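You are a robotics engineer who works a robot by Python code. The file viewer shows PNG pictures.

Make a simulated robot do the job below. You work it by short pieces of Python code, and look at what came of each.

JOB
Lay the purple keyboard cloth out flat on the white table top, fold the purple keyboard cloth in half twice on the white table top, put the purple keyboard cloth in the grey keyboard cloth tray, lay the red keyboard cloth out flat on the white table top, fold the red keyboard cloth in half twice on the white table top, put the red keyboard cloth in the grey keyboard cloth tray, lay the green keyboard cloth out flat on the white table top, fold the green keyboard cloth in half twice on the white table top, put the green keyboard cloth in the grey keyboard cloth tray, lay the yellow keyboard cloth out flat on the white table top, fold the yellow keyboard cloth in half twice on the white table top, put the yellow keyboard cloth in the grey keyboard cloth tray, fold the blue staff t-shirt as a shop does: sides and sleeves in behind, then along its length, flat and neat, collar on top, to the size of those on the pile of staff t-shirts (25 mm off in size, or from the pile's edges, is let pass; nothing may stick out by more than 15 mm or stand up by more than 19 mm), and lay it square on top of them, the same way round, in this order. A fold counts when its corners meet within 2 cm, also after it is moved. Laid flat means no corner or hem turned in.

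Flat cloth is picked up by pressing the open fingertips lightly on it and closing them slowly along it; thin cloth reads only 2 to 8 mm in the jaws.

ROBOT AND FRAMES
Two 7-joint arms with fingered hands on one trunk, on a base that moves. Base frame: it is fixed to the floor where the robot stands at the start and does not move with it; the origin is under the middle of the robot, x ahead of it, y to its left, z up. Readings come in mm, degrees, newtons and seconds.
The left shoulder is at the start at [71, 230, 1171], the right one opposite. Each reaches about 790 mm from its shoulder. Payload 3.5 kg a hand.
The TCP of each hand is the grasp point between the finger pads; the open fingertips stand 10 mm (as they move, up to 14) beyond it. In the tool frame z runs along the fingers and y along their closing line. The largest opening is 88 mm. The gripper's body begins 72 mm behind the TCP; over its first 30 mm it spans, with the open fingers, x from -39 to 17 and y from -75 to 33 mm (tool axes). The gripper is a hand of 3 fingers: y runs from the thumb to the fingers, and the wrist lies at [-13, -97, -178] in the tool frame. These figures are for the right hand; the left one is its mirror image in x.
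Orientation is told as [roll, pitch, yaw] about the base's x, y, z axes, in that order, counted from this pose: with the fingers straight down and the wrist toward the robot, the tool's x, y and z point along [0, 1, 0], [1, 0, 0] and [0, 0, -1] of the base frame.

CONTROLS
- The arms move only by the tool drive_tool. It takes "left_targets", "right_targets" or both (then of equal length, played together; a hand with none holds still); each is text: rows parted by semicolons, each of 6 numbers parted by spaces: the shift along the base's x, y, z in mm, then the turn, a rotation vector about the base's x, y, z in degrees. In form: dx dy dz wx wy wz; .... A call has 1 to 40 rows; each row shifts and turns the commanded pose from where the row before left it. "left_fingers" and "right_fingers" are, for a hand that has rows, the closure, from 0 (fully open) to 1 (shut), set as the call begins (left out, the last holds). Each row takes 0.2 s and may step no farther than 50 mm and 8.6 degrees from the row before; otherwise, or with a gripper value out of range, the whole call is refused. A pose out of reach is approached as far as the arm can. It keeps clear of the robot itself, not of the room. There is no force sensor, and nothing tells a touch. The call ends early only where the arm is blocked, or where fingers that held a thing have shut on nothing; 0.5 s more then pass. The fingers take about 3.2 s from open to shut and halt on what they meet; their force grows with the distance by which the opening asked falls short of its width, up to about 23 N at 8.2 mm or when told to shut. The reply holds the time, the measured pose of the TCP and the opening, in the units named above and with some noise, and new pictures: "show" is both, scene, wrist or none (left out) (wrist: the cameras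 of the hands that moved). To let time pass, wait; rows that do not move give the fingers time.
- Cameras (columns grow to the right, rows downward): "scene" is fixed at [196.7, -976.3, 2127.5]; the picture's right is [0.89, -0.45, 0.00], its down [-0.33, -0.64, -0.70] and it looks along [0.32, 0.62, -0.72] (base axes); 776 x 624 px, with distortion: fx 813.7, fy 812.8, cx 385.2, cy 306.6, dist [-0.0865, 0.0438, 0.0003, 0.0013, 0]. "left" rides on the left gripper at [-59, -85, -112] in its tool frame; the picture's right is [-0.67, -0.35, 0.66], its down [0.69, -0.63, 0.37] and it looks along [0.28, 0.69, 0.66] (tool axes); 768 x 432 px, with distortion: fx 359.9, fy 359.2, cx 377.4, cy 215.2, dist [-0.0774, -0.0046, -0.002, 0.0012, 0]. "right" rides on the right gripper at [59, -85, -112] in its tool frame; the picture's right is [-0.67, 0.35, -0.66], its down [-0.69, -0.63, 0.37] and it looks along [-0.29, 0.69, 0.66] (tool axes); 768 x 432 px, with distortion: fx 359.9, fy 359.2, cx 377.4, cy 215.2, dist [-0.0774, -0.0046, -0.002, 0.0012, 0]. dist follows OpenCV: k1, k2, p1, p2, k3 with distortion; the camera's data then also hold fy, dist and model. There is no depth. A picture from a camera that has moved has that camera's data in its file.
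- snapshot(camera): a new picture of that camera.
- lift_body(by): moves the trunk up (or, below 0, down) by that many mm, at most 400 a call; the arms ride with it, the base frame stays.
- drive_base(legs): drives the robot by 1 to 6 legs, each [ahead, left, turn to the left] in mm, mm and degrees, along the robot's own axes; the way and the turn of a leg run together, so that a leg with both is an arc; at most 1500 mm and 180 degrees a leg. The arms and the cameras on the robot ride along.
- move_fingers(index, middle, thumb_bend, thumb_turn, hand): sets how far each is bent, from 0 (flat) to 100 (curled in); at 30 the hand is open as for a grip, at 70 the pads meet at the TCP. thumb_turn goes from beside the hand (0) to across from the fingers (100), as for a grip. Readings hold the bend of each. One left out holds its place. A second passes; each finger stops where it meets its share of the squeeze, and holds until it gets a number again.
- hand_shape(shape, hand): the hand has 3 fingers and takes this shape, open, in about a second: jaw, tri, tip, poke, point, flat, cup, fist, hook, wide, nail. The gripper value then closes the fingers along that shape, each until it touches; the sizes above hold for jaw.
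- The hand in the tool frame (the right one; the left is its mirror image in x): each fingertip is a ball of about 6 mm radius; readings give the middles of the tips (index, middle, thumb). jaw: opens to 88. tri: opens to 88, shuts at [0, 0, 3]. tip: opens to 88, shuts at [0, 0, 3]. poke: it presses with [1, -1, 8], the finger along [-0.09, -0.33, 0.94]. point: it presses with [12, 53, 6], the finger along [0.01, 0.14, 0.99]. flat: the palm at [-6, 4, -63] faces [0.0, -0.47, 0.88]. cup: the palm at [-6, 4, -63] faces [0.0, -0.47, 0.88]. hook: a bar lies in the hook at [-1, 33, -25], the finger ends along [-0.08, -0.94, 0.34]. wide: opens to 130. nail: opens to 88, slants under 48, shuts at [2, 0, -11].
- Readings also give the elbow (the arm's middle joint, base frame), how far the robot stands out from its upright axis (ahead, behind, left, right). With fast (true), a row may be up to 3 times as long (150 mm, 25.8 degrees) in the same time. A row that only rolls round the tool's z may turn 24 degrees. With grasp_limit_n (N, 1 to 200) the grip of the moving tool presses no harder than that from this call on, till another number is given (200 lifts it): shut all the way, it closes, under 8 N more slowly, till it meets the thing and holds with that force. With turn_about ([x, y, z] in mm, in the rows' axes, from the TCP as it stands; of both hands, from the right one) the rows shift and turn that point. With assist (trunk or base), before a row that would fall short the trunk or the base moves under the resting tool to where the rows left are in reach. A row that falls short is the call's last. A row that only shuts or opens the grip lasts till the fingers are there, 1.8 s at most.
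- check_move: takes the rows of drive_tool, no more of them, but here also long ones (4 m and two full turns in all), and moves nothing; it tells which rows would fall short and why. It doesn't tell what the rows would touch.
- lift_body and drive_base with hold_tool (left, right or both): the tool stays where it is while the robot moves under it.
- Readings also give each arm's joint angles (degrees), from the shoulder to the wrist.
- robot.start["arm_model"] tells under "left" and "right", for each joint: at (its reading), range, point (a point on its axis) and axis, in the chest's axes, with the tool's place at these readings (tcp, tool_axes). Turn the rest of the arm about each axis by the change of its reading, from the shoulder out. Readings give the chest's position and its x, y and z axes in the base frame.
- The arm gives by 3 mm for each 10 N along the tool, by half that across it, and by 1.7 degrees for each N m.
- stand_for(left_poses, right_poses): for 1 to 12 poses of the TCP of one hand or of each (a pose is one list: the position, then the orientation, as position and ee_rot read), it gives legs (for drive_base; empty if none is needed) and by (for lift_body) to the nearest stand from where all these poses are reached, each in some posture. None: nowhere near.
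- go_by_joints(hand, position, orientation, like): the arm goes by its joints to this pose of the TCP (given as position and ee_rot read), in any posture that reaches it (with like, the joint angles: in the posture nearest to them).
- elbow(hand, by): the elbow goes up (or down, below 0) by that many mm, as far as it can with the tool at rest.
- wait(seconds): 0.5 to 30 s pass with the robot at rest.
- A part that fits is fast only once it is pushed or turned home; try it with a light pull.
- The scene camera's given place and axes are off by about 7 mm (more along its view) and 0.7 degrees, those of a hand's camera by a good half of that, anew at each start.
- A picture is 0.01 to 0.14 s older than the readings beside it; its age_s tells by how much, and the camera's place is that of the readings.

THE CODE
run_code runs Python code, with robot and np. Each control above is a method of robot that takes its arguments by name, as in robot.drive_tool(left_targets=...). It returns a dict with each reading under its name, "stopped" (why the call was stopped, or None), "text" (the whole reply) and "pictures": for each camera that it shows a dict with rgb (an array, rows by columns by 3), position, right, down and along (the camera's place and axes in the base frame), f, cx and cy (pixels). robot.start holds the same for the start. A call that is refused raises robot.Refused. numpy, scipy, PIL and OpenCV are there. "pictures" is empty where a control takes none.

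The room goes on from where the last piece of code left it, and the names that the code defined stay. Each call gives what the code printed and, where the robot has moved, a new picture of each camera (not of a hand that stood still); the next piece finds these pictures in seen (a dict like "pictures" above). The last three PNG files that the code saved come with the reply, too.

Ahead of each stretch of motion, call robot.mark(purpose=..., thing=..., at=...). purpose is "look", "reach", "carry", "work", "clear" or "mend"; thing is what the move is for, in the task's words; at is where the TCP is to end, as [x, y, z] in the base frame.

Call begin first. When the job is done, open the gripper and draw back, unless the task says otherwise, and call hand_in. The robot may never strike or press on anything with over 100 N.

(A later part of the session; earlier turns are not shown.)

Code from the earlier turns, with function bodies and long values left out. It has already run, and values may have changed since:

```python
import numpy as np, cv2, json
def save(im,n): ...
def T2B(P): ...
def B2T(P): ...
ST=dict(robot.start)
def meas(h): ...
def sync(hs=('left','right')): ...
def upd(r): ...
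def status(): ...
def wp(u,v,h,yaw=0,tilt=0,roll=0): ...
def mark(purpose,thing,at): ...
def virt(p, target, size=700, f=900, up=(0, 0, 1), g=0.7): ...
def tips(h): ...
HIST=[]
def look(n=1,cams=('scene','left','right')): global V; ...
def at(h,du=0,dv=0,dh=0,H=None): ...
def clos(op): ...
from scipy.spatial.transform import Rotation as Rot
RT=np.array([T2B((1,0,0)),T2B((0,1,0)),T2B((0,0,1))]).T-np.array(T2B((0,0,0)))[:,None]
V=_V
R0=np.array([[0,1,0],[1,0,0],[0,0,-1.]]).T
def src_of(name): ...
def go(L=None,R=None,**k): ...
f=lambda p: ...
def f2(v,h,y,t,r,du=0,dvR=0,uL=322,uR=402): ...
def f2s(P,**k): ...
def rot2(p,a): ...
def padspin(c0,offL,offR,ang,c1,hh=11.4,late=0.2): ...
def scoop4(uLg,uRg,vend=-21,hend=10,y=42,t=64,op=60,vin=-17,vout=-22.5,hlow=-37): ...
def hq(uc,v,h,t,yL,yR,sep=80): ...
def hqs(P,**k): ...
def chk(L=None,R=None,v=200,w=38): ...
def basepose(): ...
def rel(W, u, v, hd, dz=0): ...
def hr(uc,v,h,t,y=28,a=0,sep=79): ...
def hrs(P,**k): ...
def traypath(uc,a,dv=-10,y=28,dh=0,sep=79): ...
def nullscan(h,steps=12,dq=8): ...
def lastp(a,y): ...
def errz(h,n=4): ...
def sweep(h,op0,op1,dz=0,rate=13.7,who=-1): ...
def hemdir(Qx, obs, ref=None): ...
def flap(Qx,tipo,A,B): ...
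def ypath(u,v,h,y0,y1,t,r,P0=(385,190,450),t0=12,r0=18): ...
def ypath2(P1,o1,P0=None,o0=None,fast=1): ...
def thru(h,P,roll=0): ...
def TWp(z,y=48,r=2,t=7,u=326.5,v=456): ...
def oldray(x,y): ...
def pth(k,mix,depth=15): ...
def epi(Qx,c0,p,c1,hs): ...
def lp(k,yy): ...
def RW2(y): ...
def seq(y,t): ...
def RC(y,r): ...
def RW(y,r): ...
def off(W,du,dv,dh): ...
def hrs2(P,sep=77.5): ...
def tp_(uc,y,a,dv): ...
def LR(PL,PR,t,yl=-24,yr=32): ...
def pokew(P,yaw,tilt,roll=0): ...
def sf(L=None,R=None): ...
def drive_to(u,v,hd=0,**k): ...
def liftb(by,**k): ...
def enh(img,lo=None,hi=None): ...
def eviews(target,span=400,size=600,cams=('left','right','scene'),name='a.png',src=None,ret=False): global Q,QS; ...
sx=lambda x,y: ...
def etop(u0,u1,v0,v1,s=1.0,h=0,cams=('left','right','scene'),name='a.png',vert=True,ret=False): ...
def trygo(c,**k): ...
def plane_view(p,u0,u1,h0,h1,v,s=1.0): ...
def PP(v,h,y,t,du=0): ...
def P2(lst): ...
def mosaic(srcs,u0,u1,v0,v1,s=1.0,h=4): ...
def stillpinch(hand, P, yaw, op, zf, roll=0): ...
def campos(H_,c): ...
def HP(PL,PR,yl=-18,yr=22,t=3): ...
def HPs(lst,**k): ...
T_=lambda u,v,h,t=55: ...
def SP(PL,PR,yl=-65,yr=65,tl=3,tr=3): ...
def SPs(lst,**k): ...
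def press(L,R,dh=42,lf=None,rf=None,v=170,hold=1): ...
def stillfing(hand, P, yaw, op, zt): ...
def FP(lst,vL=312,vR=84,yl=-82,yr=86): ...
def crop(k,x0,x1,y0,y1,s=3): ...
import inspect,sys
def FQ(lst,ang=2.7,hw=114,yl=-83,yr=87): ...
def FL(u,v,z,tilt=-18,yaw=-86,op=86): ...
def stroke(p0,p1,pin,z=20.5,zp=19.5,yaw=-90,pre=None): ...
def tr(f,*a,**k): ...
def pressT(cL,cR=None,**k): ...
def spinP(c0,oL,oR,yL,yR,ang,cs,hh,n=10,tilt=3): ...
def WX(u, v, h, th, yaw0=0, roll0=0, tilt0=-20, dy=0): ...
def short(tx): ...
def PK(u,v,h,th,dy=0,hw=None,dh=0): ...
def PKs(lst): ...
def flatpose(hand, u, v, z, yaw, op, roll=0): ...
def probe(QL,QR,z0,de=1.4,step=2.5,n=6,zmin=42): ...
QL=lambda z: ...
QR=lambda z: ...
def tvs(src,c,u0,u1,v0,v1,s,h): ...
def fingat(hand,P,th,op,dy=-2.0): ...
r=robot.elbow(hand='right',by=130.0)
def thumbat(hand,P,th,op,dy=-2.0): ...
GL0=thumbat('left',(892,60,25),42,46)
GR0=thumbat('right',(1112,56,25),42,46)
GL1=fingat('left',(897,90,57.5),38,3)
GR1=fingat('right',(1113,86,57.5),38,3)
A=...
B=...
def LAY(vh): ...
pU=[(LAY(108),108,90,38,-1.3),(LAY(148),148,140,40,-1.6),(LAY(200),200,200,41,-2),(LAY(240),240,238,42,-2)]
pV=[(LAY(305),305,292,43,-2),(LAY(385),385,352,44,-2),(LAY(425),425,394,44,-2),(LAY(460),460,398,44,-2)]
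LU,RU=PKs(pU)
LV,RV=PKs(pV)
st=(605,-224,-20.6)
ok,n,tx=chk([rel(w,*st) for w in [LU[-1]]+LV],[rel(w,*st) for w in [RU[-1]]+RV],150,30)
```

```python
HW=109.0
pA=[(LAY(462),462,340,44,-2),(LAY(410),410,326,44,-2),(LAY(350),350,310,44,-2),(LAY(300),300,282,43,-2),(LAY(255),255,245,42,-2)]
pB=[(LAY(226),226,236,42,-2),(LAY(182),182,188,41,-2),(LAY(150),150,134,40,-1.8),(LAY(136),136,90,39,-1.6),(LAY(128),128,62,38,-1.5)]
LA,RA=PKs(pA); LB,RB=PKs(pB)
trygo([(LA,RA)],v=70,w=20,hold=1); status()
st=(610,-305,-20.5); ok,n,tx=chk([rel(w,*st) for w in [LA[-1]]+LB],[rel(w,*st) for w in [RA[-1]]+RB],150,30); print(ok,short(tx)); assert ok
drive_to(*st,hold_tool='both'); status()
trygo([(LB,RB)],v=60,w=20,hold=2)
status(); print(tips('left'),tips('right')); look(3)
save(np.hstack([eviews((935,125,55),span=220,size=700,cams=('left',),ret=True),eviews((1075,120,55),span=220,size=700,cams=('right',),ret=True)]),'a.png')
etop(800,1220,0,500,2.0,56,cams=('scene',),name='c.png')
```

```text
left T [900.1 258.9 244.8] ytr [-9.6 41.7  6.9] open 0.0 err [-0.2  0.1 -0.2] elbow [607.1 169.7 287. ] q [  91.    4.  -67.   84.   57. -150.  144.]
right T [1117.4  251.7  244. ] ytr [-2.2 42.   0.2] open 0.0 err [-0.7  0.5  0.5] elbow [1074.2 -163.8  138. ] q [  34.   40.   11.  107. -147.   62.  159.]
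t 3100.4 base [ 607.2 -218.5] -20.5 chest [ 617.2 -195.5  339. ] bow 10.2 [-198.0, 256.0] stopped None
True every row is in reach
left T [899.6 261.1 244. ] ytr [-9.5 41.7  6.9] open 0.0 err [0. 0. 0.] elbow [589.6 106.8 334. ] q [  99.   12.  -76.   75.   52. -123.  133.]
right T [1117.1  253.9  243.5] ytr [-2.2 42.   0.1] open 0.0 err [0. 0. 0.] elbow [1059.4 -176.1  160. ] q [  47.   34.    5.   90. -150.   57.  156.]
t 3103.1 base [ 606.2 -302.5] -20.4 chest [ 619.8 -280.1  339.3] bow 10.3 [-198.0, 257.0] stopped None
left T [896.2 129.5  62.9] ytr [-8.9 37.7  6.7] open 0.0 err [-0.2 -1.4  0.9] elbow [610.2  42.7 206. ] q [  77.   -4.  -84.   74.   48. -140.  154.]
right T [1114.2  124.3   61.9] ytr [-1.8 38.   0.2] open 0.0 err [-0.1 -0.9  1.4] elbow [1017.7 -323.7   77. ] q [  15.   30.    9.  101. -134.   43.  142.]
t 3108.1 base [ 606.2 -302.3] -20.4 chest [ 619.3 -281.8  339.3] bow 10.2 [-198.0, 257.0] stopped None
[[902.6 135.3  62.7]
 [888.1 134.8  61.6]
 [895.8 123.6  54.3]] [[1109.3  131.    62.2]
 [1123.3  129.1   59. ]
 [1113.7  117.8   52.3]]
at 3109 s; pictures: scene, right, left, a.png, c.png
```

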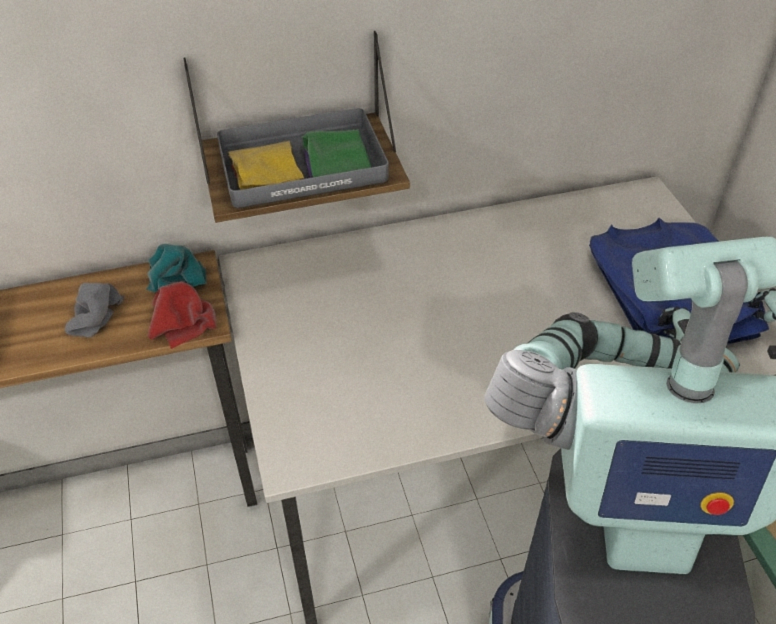

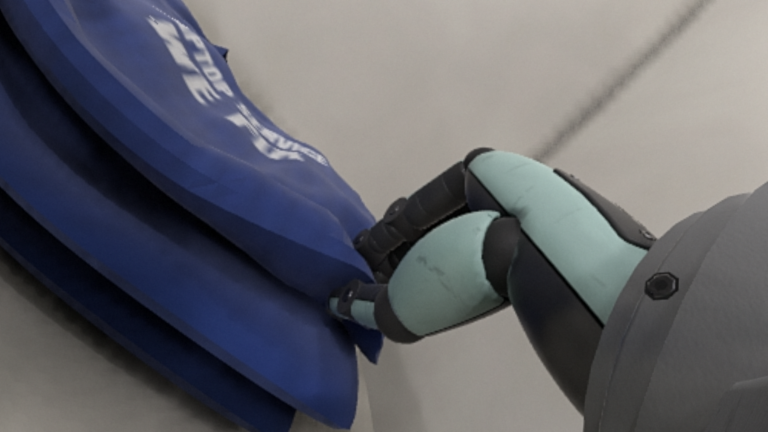

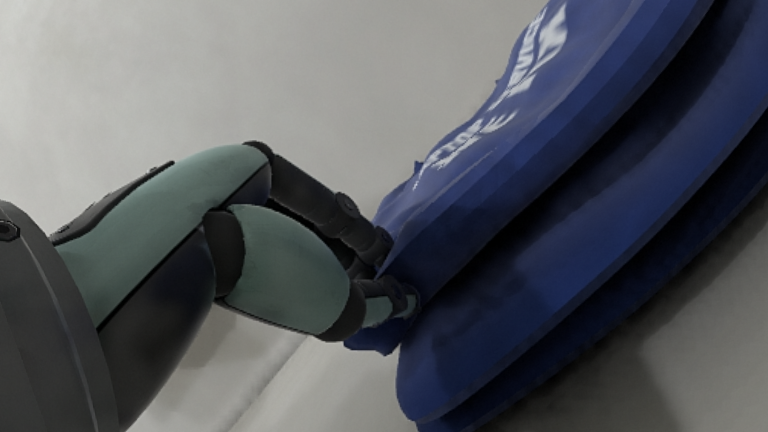

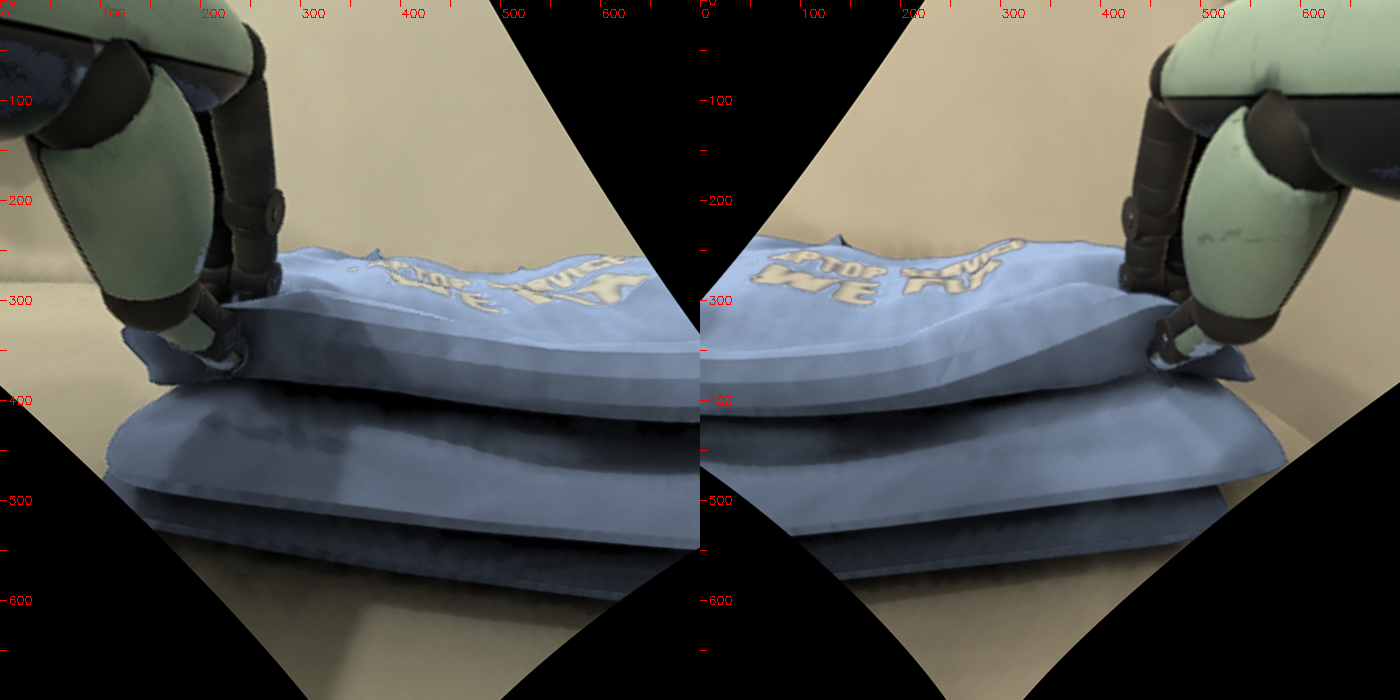

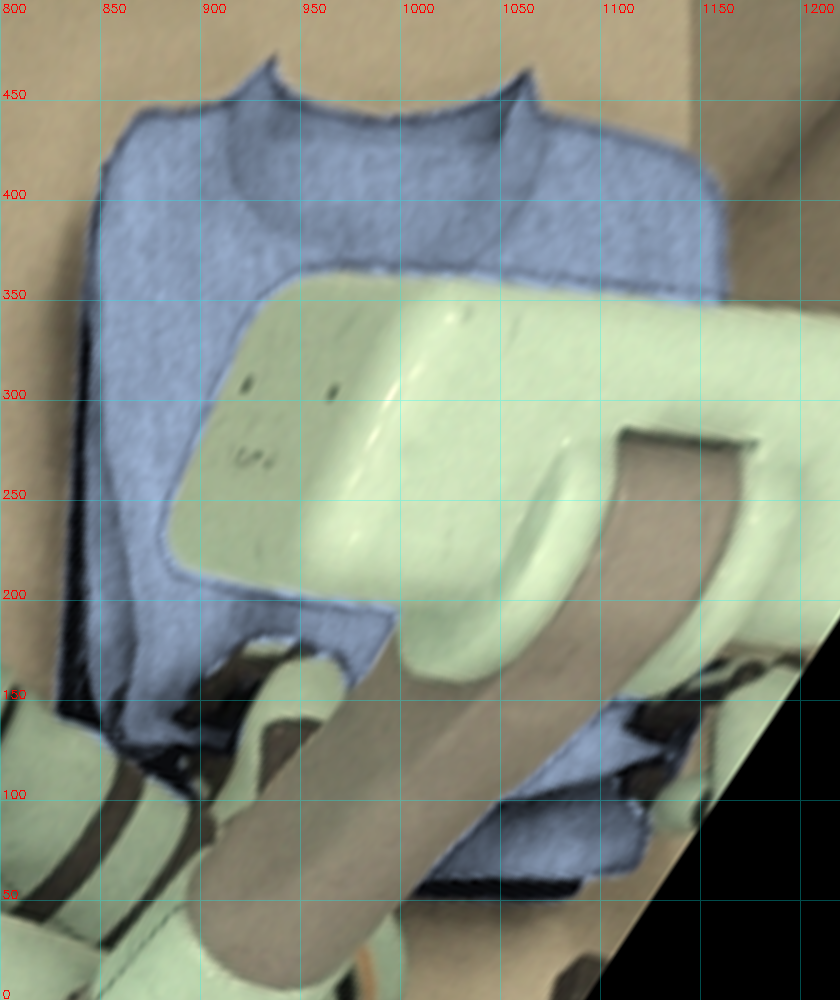

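```python
print(inspect.currentframe().f_code.co_filename)
L_,R_=PKs([(1004,97,60,38,-1.8)])
trygo([(L_,R_)],v=25,w=20,hold=2); status()
look(2); etop(800,1220,0,500,2.0,56,cams=('scene',),name='c.png')
mark('clear','blue staff t-shirt',(1130,130,165))
L_,R_=PKs([(1004,99,67,38,-1.8)]); tr(go,L=L_,R=R_,lf=clos(26),rf=clos(26),v=8,ease=False,hold=1)
L_,R_=PKs([(1003.5,75,68,38,-1.8),(1003,52,74,36,-1.8)])
trygo([(L_,R_)],v=45,hold=1)
look(2); Vq0=V; A=np.hstack([eviews((925,90,50),span=260,size=700,cams=('left',),ret=True),eviews((1085,85,50),span=260,size=700,cams=('right',),ret=True)])
trygo([([wp(880,65,120,-20,25,0),wp(870,150,175,y,6,0)],[wp(1125,60,120,5,25,0),wp(1140,150,175,yr,6,0)]) for y,yr in((-45,30),(-50,20),(-35,10))],v=120,hold=1)
status(); look(3); Vq1=V
for c in('left','right'): print(B2T(V[c]['position']).round(0))
save(A,'b.png')
save(np.hstack([etop(820,1190,30,470,2.3,56,cams=(c,),ret=True) for c in('left','right')]),'a.png')
```

```text
code858
left T [894.1 100.5  60.7] ytr [-8.9 37.8  6.7] open 0.0 err [-1.   0.   0.7] elbow [611.3  27.6 189. ] q [  73.   -7.  -82.   75.   48. -148.  158.]
right T [1112.6   93.    60.3] ytr [-1.7 38.   0.1] open 0.0 err [-0.3 -0.6  1.8] elbow [1012.7 -353.4   76. ] q [  10.   30.   11.  106. -131.   44.  141.]
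t 3114.5 base [ 606.2 -302.3] -20.4 chest [ 619.  -281.9  339.6] bow 10.1 [-198.0, 257.0] stopped None
left T [869.4 149.4 176.2] ytr [-44.9   6.   -0.2] open 26.6 err [-0.6 -0.6  1.2] elbow [501.4 142.6 293. ] q [ 86.  26. -61. 101.  72. -98.  94.]
right T [1139.9  149.1  175.6] ytr [30.   6.   0.1] open 27.1 err [-0.1 -0.9  0.6] elbow [1133.2 -211.7  261. ] q [  56.   60.  -18.   74. -116.   90.  115.]
t 3121.5 base [ 606.3 -302.4] -20.4 chest [ 619.7 -280.8  339.7] bow 10.2 [-198.0, 257.0] stopped None
[842.  35. 282.]
[1138.   36.  281.]
at 3121 s; pictures: scene, right, left, c.png, b.png, a.png
```

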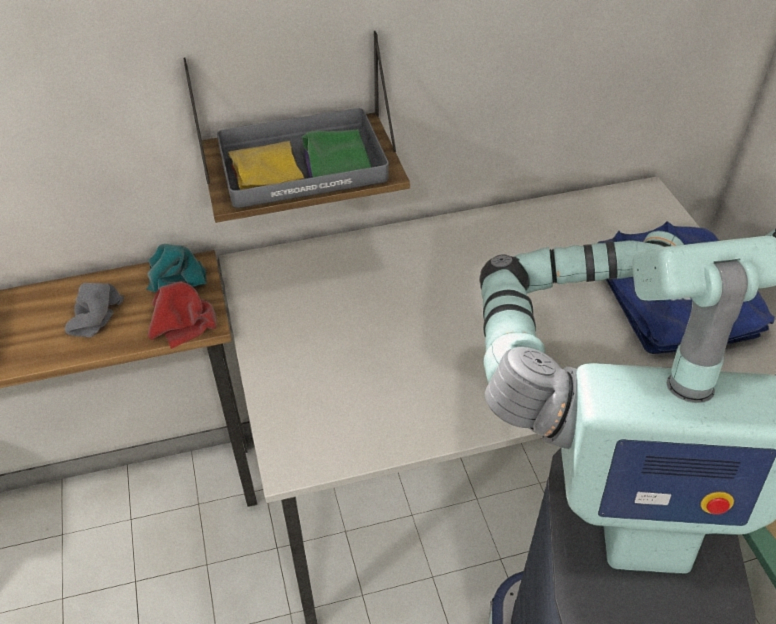

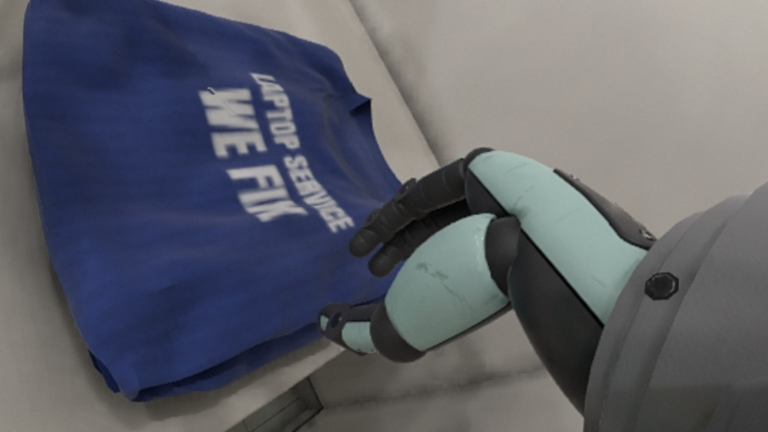

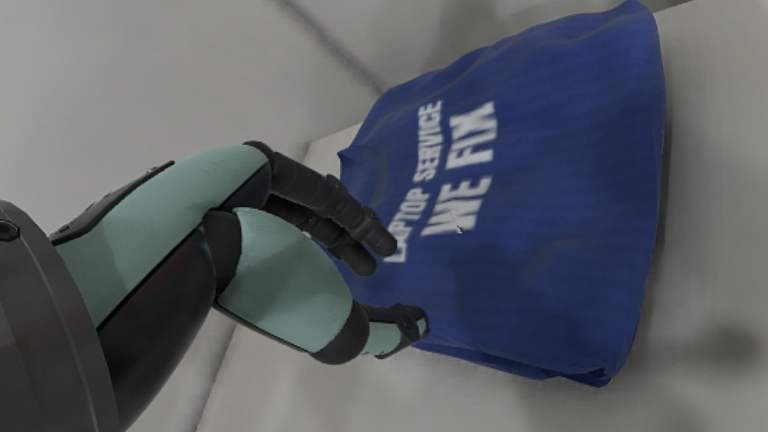

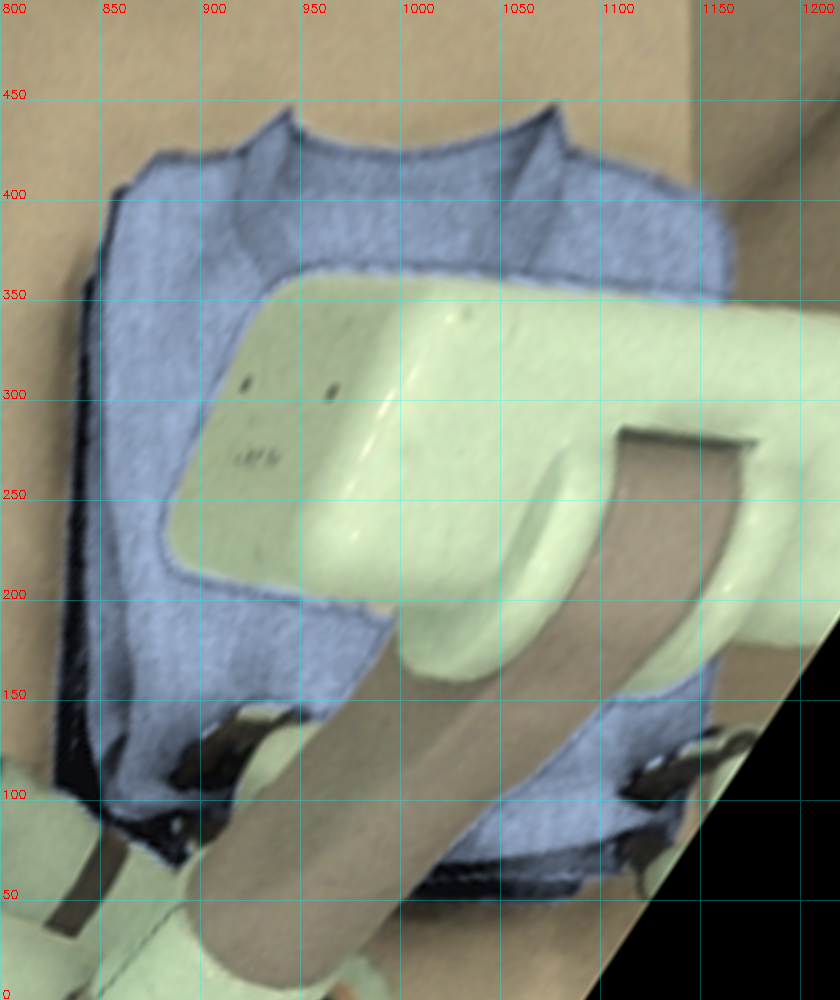

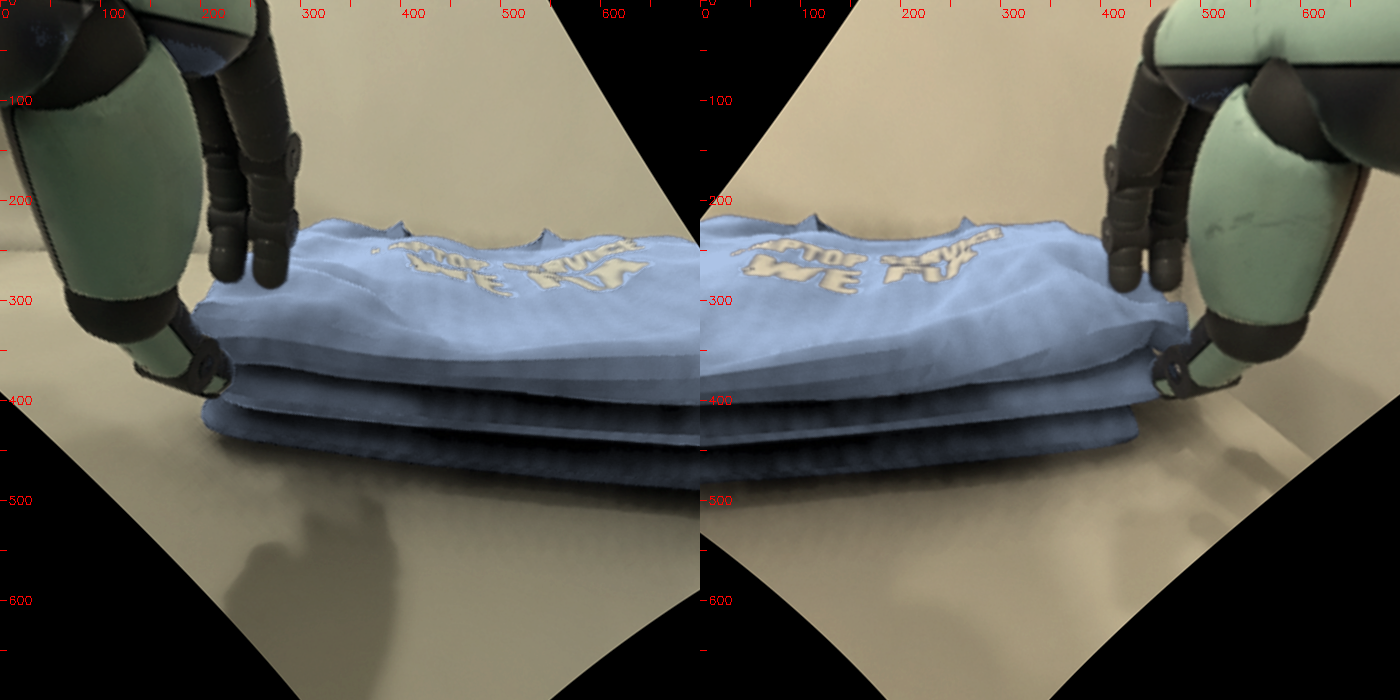

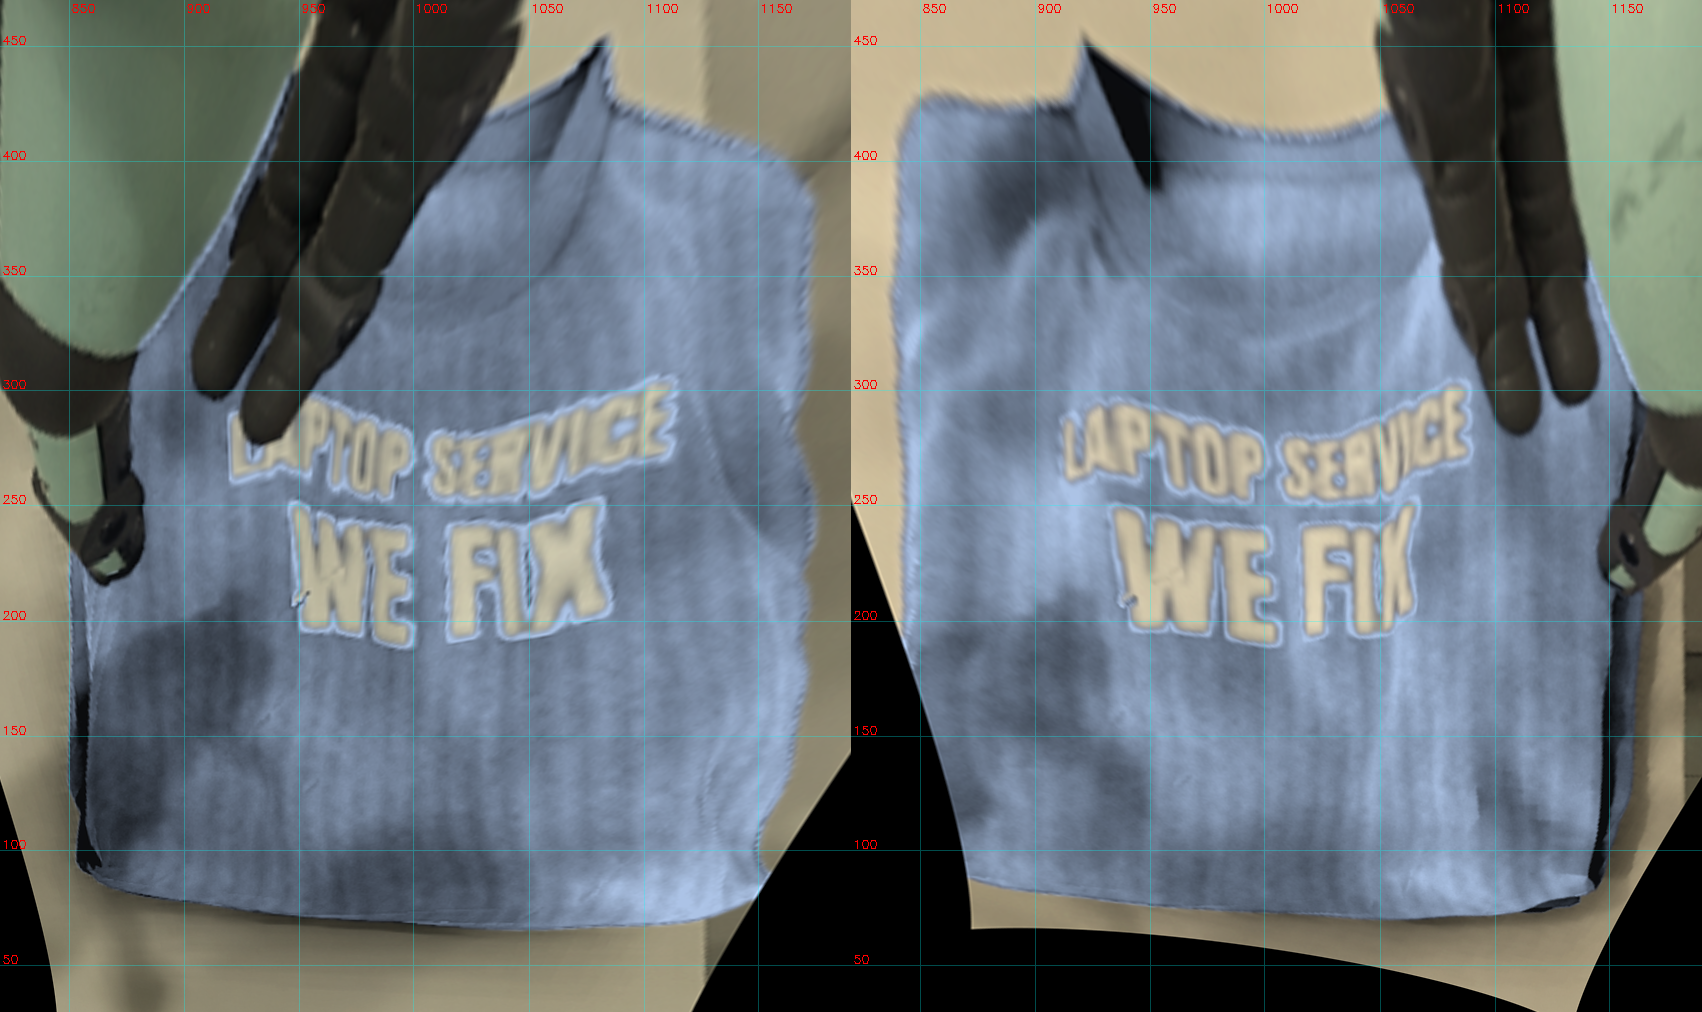

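```python
cand=[]
tg=T2B([930,400,35])
for i in range(len(HIST)-110,len(HIST)):
    for c in('left','right'):
        if c not in HIST[i]: continue
        p=HIST[i][c]; d=tg-p['position']; z=d@p['along']
        if z<50: continue
        x=p['cx']+p['f']*(d@p['right'])/z; y=p['cy']+p['f']*(d@p['down'])/z
        if 20<x<748 and 15<y<417: cand.append((i,c,B2T(p['position']).round(0),int(x),int(y),int(np.linalg.norm(d))))
print(len(HIST))
for c in cand:
    if c[0]<728 and c[5]<420: print(c)
sel=[c for c in cand if c[0]<728 and c[5]<420]
sel=sorted(sel,key=lambda c:c[5])[:16:2]
ims=[]
for i,c,*_ in sel:
    q=virt(HIST[i][c],(930,390,30),440,440*np.linalg.norm(tg-HIST[i][c]['position'])/260)
    g=q['rgb'].astype(float); ims.append(np.clip((g/255)**0.55*255*1.2,0,255).astype(np.uint8))
while len(ims)<8: ims.append(ims[-1]*0)
save(np.vstack([np.hstack(ims[:4]),np.hstack(ims[4:8])]),'a.png')
```

```text
756
(678, 'right', array([780., 197., 362.]), 371, 414, 413)
(698, 'left', array([620., 223., 217.]), 314, 165, 400)
(699, 'left', array([671., 233., 132.]), 214, 139, 322)
(700, 'left', array([687., 235., 133.]), 217, 150, 309)
(701, 'left', array([686., 236., 171.]), 272, 180, 324)
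(702, 'left', array([686., 236., 171.]), 272, 180, 324)
(703, 'left', array([658., 233., 193.]), 298, 180, 355)
(704, 'left', array([656., 239., 128.]), 227, 148, 330)
(705, 'left', array([679., 242., 128.]), 230, 162, 310)
(706, 'left', array([683., 242., 180.]), 282, 191, 327)
(707, 'left', array([674., 238., 281.]), 403, 268, 390)
at 3121 s; pictures: a.png
```

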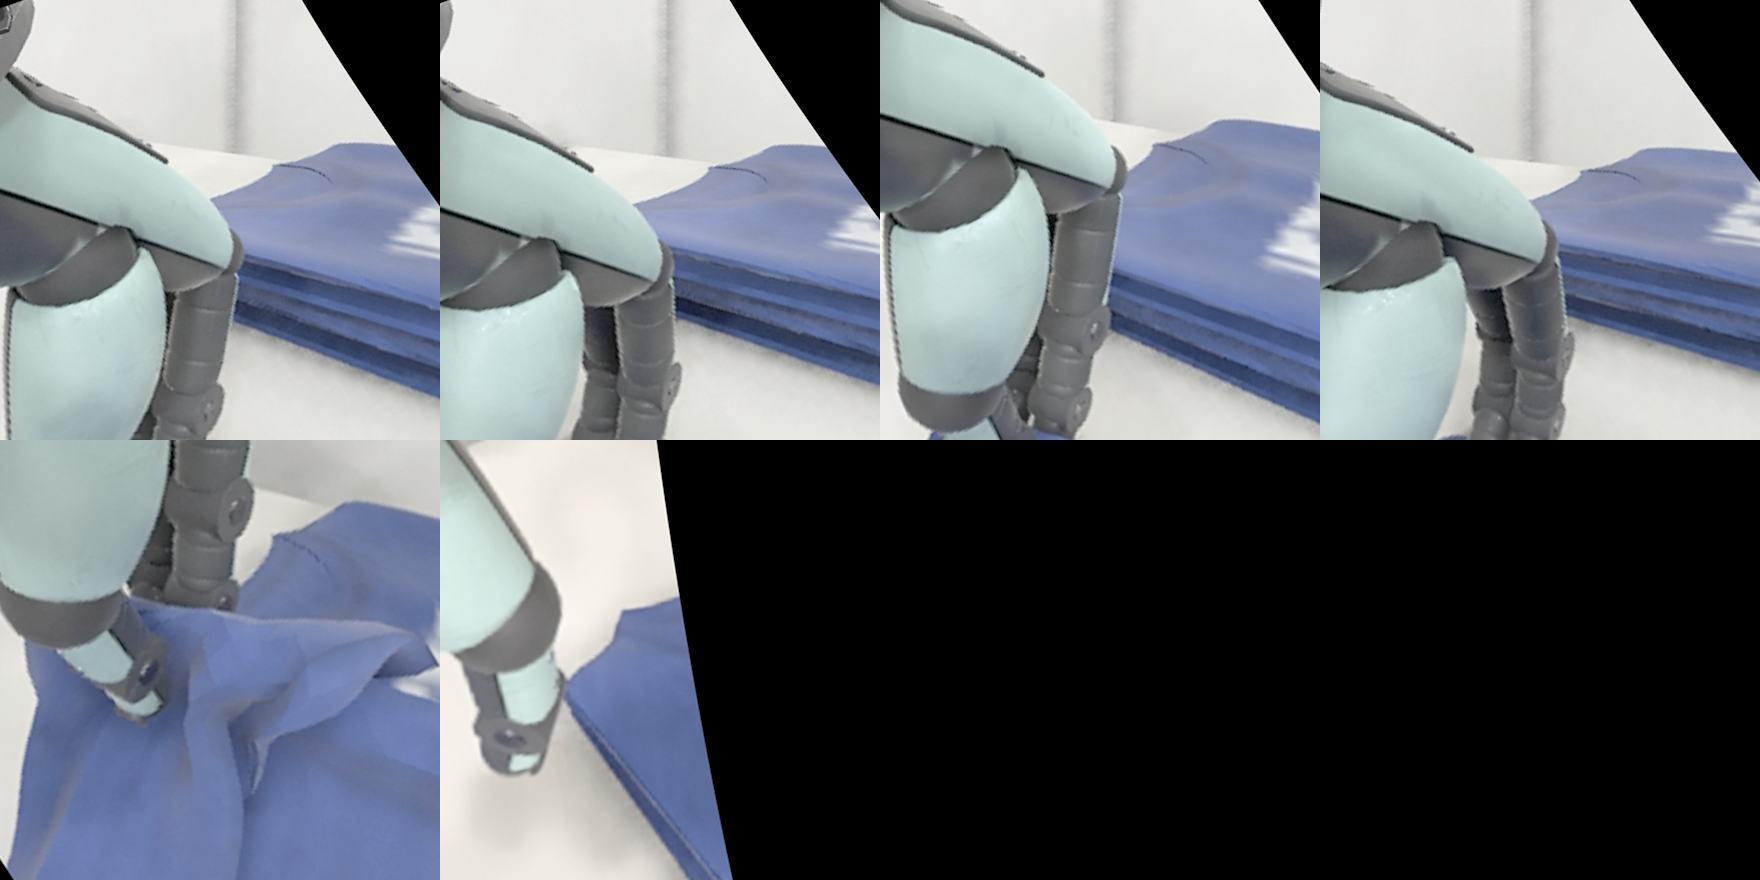

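```python
print(src_of('byj'))
mark('mend','blue staff t-shirt',(1110,85,52))
GL0=thumbat('left',(893,68,30),38,24); GR0=thumbat('right',(1110,60,30),38,24)
def byj2(hand,W,like):
    e=Rot.from_matrix(W[1]@R0.T).as_euler('xyz',degrees=True)
    r=robot.go_by_joints(hand=hand,position=[float(x) for x in W[0]],orientation=[float(x) for x in e],like=like); upd(r); sync(); return r
print(Rot.from_matrix(meas('right')[1]@R0.T).as_euler('xyz',degrees=True),[(k,ST[k]) for k in ST if 'rot' in k])
byj2('right',off(GR0,0,-5,105),[20,75,-30,110,0,-15,76]); status()
trygo([([off(GL0,0,-8,70),off(GL0,0,-10,22)],[off(GR0,0,-8,70),off(GR0,0,-10,22)])],lf=clos(24),rf=clos(24),v=[130,70],hold=1)
status(); print(tips('left'),tips('right')); look(3)
save(np.hstack([eviews((905,80,45),span=170,size=800,cams=('left',),ret=True),eviews((1100,74,45),span=170,size=800,cams=('right',),ret=True)]),'a.png')
```

```text
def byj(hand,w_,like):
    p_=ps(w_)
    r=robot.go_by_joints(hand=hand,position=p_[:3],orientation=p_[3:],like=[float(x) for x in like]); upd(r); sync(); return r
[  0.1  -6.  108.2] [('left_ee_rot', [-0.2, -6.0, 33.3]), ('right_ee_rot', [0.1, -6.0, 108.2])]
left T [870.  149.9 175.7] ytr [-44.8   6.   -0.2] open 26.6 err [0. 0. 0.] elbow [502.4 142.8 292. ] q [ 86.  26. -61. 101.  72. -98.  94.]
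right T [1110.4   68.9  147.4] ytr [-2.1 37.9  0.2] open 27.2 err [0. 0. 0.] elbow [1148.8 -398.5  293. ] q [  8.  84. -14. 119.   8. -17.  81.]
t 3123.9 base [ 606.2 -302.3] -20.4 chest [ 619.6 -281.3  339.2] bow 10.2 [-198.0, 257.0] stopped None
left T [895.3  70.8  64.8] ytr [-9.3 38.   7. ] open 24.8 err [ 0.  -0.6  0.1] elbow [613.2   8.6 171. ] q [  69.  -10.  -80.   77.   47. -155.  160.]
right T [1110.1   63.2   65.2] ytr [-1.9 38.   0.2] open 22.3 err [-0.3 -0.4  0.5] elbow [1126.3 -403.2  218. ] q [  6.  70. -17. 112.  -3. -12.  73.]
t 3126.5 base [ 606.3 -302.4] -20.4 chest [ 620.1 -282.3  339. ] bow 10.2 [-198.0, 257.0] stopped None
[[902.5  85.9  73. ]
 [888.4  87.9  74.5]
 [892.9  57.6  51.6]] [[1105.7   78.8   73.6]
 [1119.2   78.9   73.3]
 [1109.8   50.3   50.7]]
at 3126 s; pictures: scene, right, left, a.png
```

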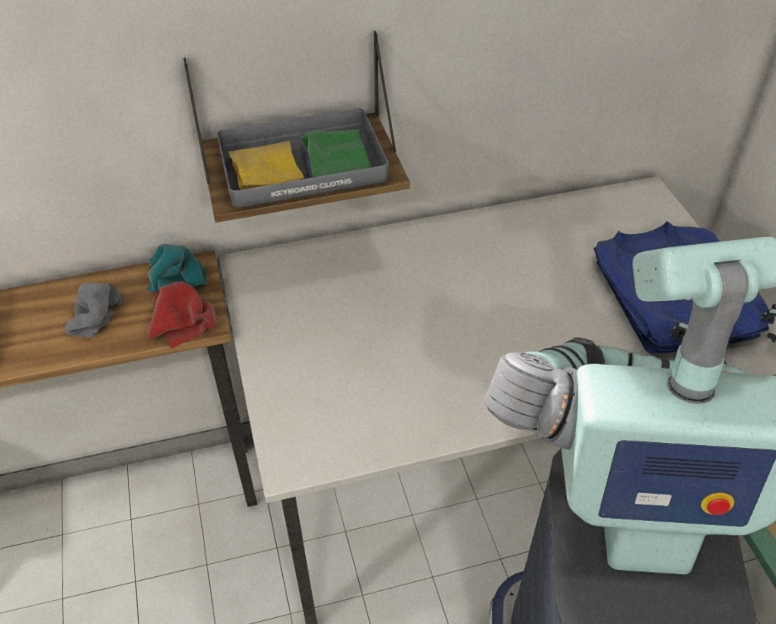

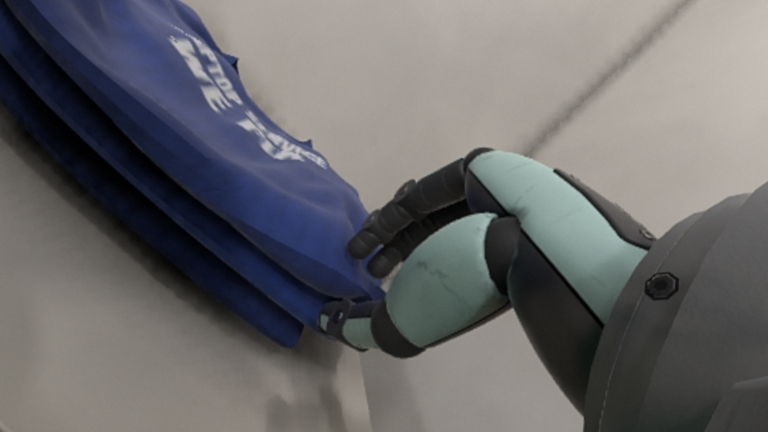

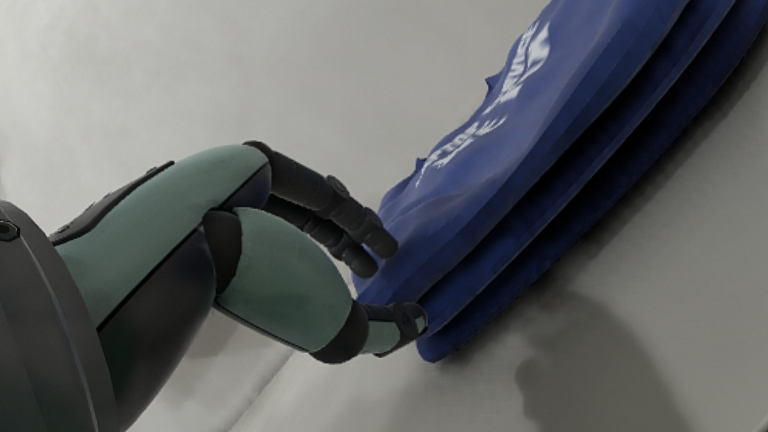

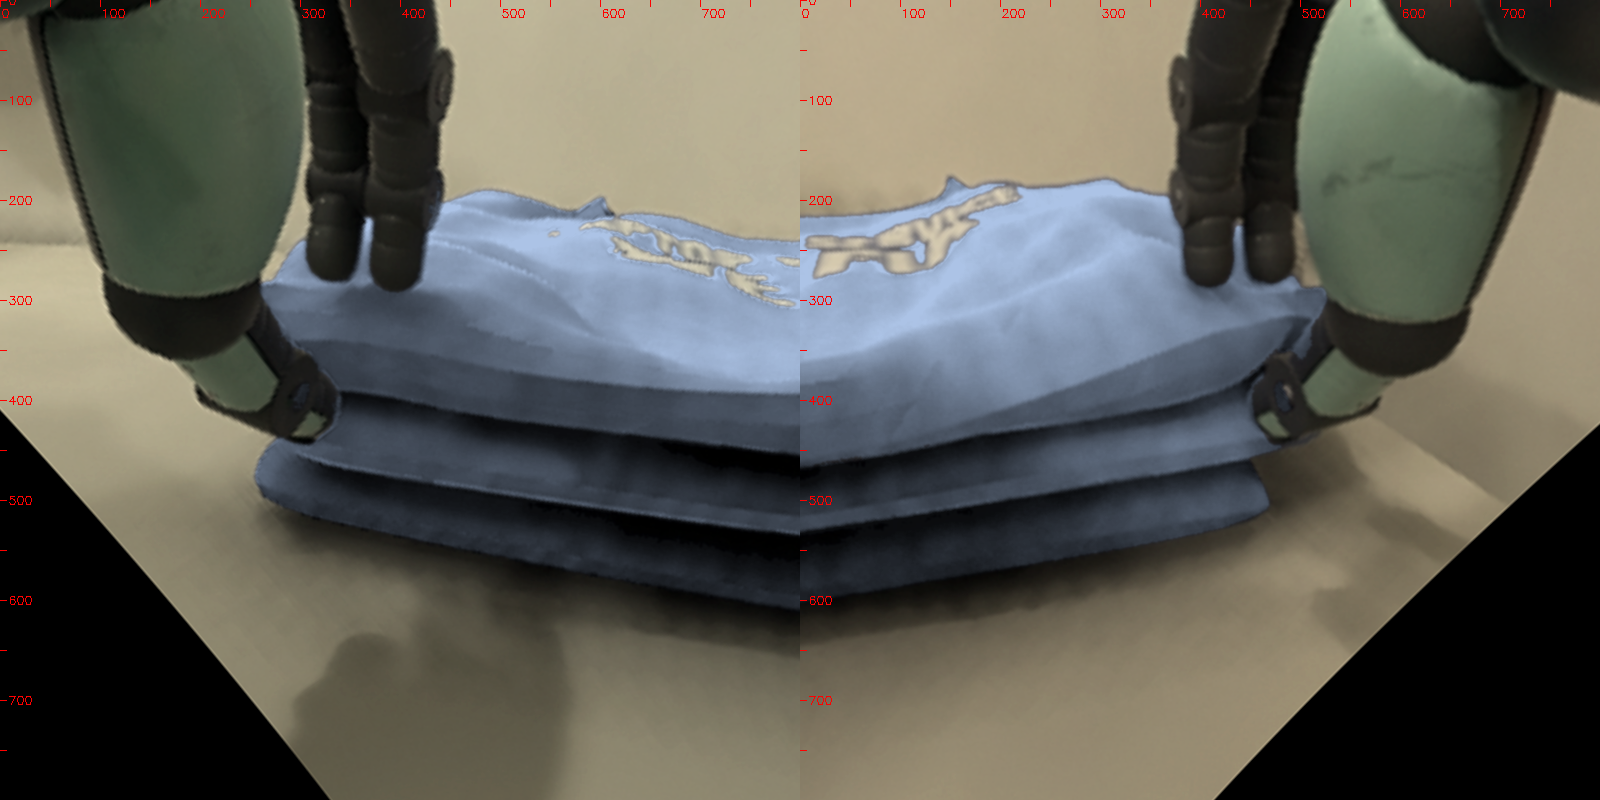

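```python
import inspect
print(inspect.currentframe().f_code.co_filename)
status()
for n in ['go','trygo','tr','thumbat','fingat','PK','PKs','WX','stillpinch','stillfing','tipw','wp','spinP','stroke','FL','FQ','drive_to','grip','clos','etop']:
    try: print(src_of(n)); print()
    except Exception as e: print(n,'ERR',e)
```

```text
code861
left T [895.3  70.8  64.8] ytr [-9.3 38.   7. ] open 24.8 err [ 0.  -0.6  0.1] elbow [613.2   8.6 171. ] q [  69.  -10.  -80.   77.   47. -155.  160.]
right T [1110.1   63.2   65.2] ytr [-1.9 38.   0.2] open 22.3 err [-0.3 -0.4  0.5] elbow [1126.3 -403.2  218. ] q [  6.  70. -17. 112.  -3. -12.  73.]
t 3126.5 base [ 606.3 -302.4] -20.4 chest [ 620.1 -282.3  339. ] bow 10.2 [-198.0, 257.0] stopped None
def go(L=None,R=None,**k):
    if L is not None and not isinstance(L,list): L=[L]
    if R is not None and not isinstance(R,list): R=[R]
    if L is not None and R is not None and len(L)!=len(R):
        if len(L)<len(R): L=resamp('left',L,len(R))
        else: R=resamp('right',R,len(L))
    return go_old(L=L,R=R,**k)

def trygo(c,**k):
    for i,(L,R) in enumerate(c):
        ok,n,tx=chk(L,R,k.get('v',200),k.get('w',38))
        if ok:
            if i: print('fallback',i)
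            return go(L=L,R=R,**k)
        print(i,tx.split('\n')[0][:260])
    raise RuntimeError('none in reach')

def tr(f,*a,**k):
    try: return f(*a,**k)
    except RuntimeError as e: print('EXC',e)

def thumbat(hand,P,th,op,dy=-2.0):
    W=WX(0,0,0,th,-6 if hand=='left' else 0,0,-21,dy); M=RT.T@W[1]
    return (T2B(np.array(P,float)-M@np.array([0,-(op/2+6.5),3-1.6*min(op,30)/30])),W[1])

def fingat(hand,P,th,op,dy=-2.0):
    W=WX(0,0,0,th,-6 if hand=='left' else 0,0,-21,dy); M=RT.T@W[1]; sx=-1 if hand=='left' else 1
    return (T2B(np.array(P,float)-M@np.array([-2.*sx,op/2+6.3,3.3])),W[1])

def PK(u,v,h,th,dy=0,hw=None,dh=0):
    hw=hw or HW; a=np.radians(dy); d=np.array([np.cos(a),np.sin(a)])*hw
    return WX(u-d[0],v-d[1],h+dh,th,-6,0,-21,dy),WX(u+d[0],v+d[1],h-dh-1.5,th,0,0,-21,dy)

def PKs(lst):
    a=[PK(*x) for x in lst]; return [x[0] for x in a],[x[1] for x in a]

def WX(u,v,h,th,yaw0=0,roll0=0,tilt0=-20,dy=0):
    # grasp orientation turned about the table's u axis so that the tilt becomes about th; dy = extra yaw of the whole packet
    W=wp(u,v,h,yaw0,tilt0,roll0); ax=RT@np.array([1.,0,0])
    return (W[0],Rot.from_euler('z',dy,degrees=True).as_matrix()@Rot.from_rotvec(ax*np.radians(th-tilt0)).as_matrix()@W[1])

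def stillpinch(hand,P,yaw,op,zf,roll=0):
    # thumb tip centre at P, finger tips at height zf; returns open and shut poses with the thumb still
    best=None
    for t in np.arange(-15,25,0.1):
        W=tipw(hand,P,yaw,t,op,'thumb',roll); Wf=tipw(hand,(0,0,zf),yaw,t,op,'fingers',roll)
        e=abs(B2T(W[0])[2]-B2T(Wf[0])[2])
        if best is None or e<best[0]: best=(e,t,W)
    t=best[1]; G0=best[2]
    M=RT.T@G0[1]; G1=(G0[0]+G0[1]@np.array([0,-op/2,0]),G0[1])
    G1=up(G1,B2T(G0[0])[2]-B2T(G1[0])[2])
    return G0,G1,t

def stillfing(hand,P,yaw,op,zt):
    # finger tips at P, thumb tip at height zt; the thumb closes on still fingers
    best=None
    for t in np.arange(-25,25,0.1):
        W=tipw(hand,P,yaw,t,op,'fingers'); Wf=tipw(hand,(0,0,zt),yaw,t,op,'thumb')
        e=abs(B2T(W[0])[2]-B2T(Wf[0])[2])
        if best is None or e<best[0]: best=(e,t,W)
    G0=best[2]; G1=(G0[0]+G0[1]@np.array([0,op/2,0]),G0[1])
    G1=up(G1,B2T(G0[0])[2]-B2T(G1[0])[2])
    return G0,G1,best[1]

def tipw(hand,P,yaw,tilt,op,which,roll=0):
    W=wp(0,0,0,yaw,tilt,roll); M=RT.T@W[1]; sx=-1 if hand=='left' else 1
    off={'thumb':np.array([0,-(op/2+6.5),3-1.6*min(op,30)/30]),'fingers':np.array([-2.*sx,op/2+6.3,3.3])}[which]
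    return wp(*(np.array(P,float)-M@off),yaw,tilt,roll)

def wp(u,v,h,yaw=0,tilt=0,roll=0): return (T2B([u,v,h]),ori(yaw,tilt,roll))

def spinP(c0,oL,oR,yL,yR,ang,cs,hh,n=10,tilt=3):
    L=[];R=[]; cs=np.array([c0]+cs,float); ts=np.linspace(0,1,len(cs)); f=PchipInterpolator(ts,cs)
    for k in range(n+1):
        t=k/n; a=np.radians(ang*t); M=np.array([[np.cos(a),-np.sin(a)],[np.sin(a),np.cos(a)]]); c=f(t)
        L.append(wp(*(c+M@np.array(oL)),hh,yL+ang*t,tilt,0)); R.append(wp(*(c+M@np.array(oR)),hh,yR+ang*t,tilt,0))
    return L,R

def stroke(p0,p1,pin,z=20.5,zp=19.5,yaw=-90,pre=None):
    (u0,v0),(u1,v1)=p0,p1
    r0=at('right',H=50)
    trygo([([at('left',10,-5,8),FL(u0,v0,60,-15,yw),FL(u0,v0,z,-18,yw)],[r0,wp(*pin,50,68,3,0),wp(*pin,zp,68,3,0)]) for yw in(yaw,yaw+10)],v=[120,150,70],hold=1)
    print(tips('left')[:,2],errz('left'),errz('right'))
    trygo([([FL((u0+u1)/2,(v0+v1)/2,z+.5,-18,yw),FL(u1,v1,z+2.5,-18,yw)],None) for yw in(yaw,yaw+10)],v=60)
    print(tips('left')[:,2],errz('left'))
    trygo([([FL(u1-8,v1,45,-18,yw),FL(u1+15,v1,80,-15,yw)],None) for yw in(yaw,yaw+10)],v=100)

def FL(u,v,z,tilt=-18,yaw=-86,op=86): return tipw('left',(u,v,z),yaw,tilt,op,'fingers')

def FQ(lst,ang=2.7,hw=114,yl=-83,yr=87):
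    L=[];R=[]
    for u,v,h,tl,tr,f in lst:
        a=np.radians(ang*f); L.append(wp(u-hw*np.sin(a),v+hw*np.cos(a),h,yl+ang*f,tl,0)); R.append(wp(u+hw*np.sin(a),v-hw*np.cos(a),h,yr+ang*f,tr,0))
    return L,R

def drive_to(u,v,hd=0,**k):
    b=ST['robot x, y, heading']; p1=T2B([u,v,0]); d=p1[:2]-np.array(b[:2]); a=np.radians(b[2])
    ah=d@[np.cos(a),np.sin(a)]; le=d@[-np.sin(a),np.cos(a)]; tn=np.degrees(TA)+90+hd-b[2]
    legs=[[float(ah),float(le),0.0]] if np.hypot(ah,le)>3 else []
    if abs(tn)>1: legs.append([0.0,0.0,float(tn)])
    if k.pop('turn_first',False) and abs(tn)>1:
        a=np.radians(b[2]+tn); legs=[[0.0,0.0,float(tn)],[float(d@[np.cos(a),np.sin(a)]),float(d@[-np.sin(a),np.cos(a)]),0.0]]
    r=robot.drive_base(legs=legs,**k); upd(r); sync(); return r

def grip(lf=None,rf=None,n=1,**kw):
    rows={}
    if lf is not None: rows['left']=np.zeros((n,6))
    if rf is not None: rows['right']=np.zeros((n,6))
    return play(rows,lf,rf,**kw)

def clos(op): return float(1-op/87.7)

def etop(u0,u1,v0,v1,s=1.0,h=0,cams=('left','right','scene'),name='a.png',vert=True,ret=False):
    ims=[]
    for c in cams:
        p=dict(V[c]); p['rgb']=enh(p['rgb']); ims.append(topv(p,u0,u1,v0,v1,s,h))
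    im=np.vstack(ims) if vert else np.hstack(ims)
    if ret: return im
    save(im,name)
at 3126 s; pictures: none, as the robot has not moved
```

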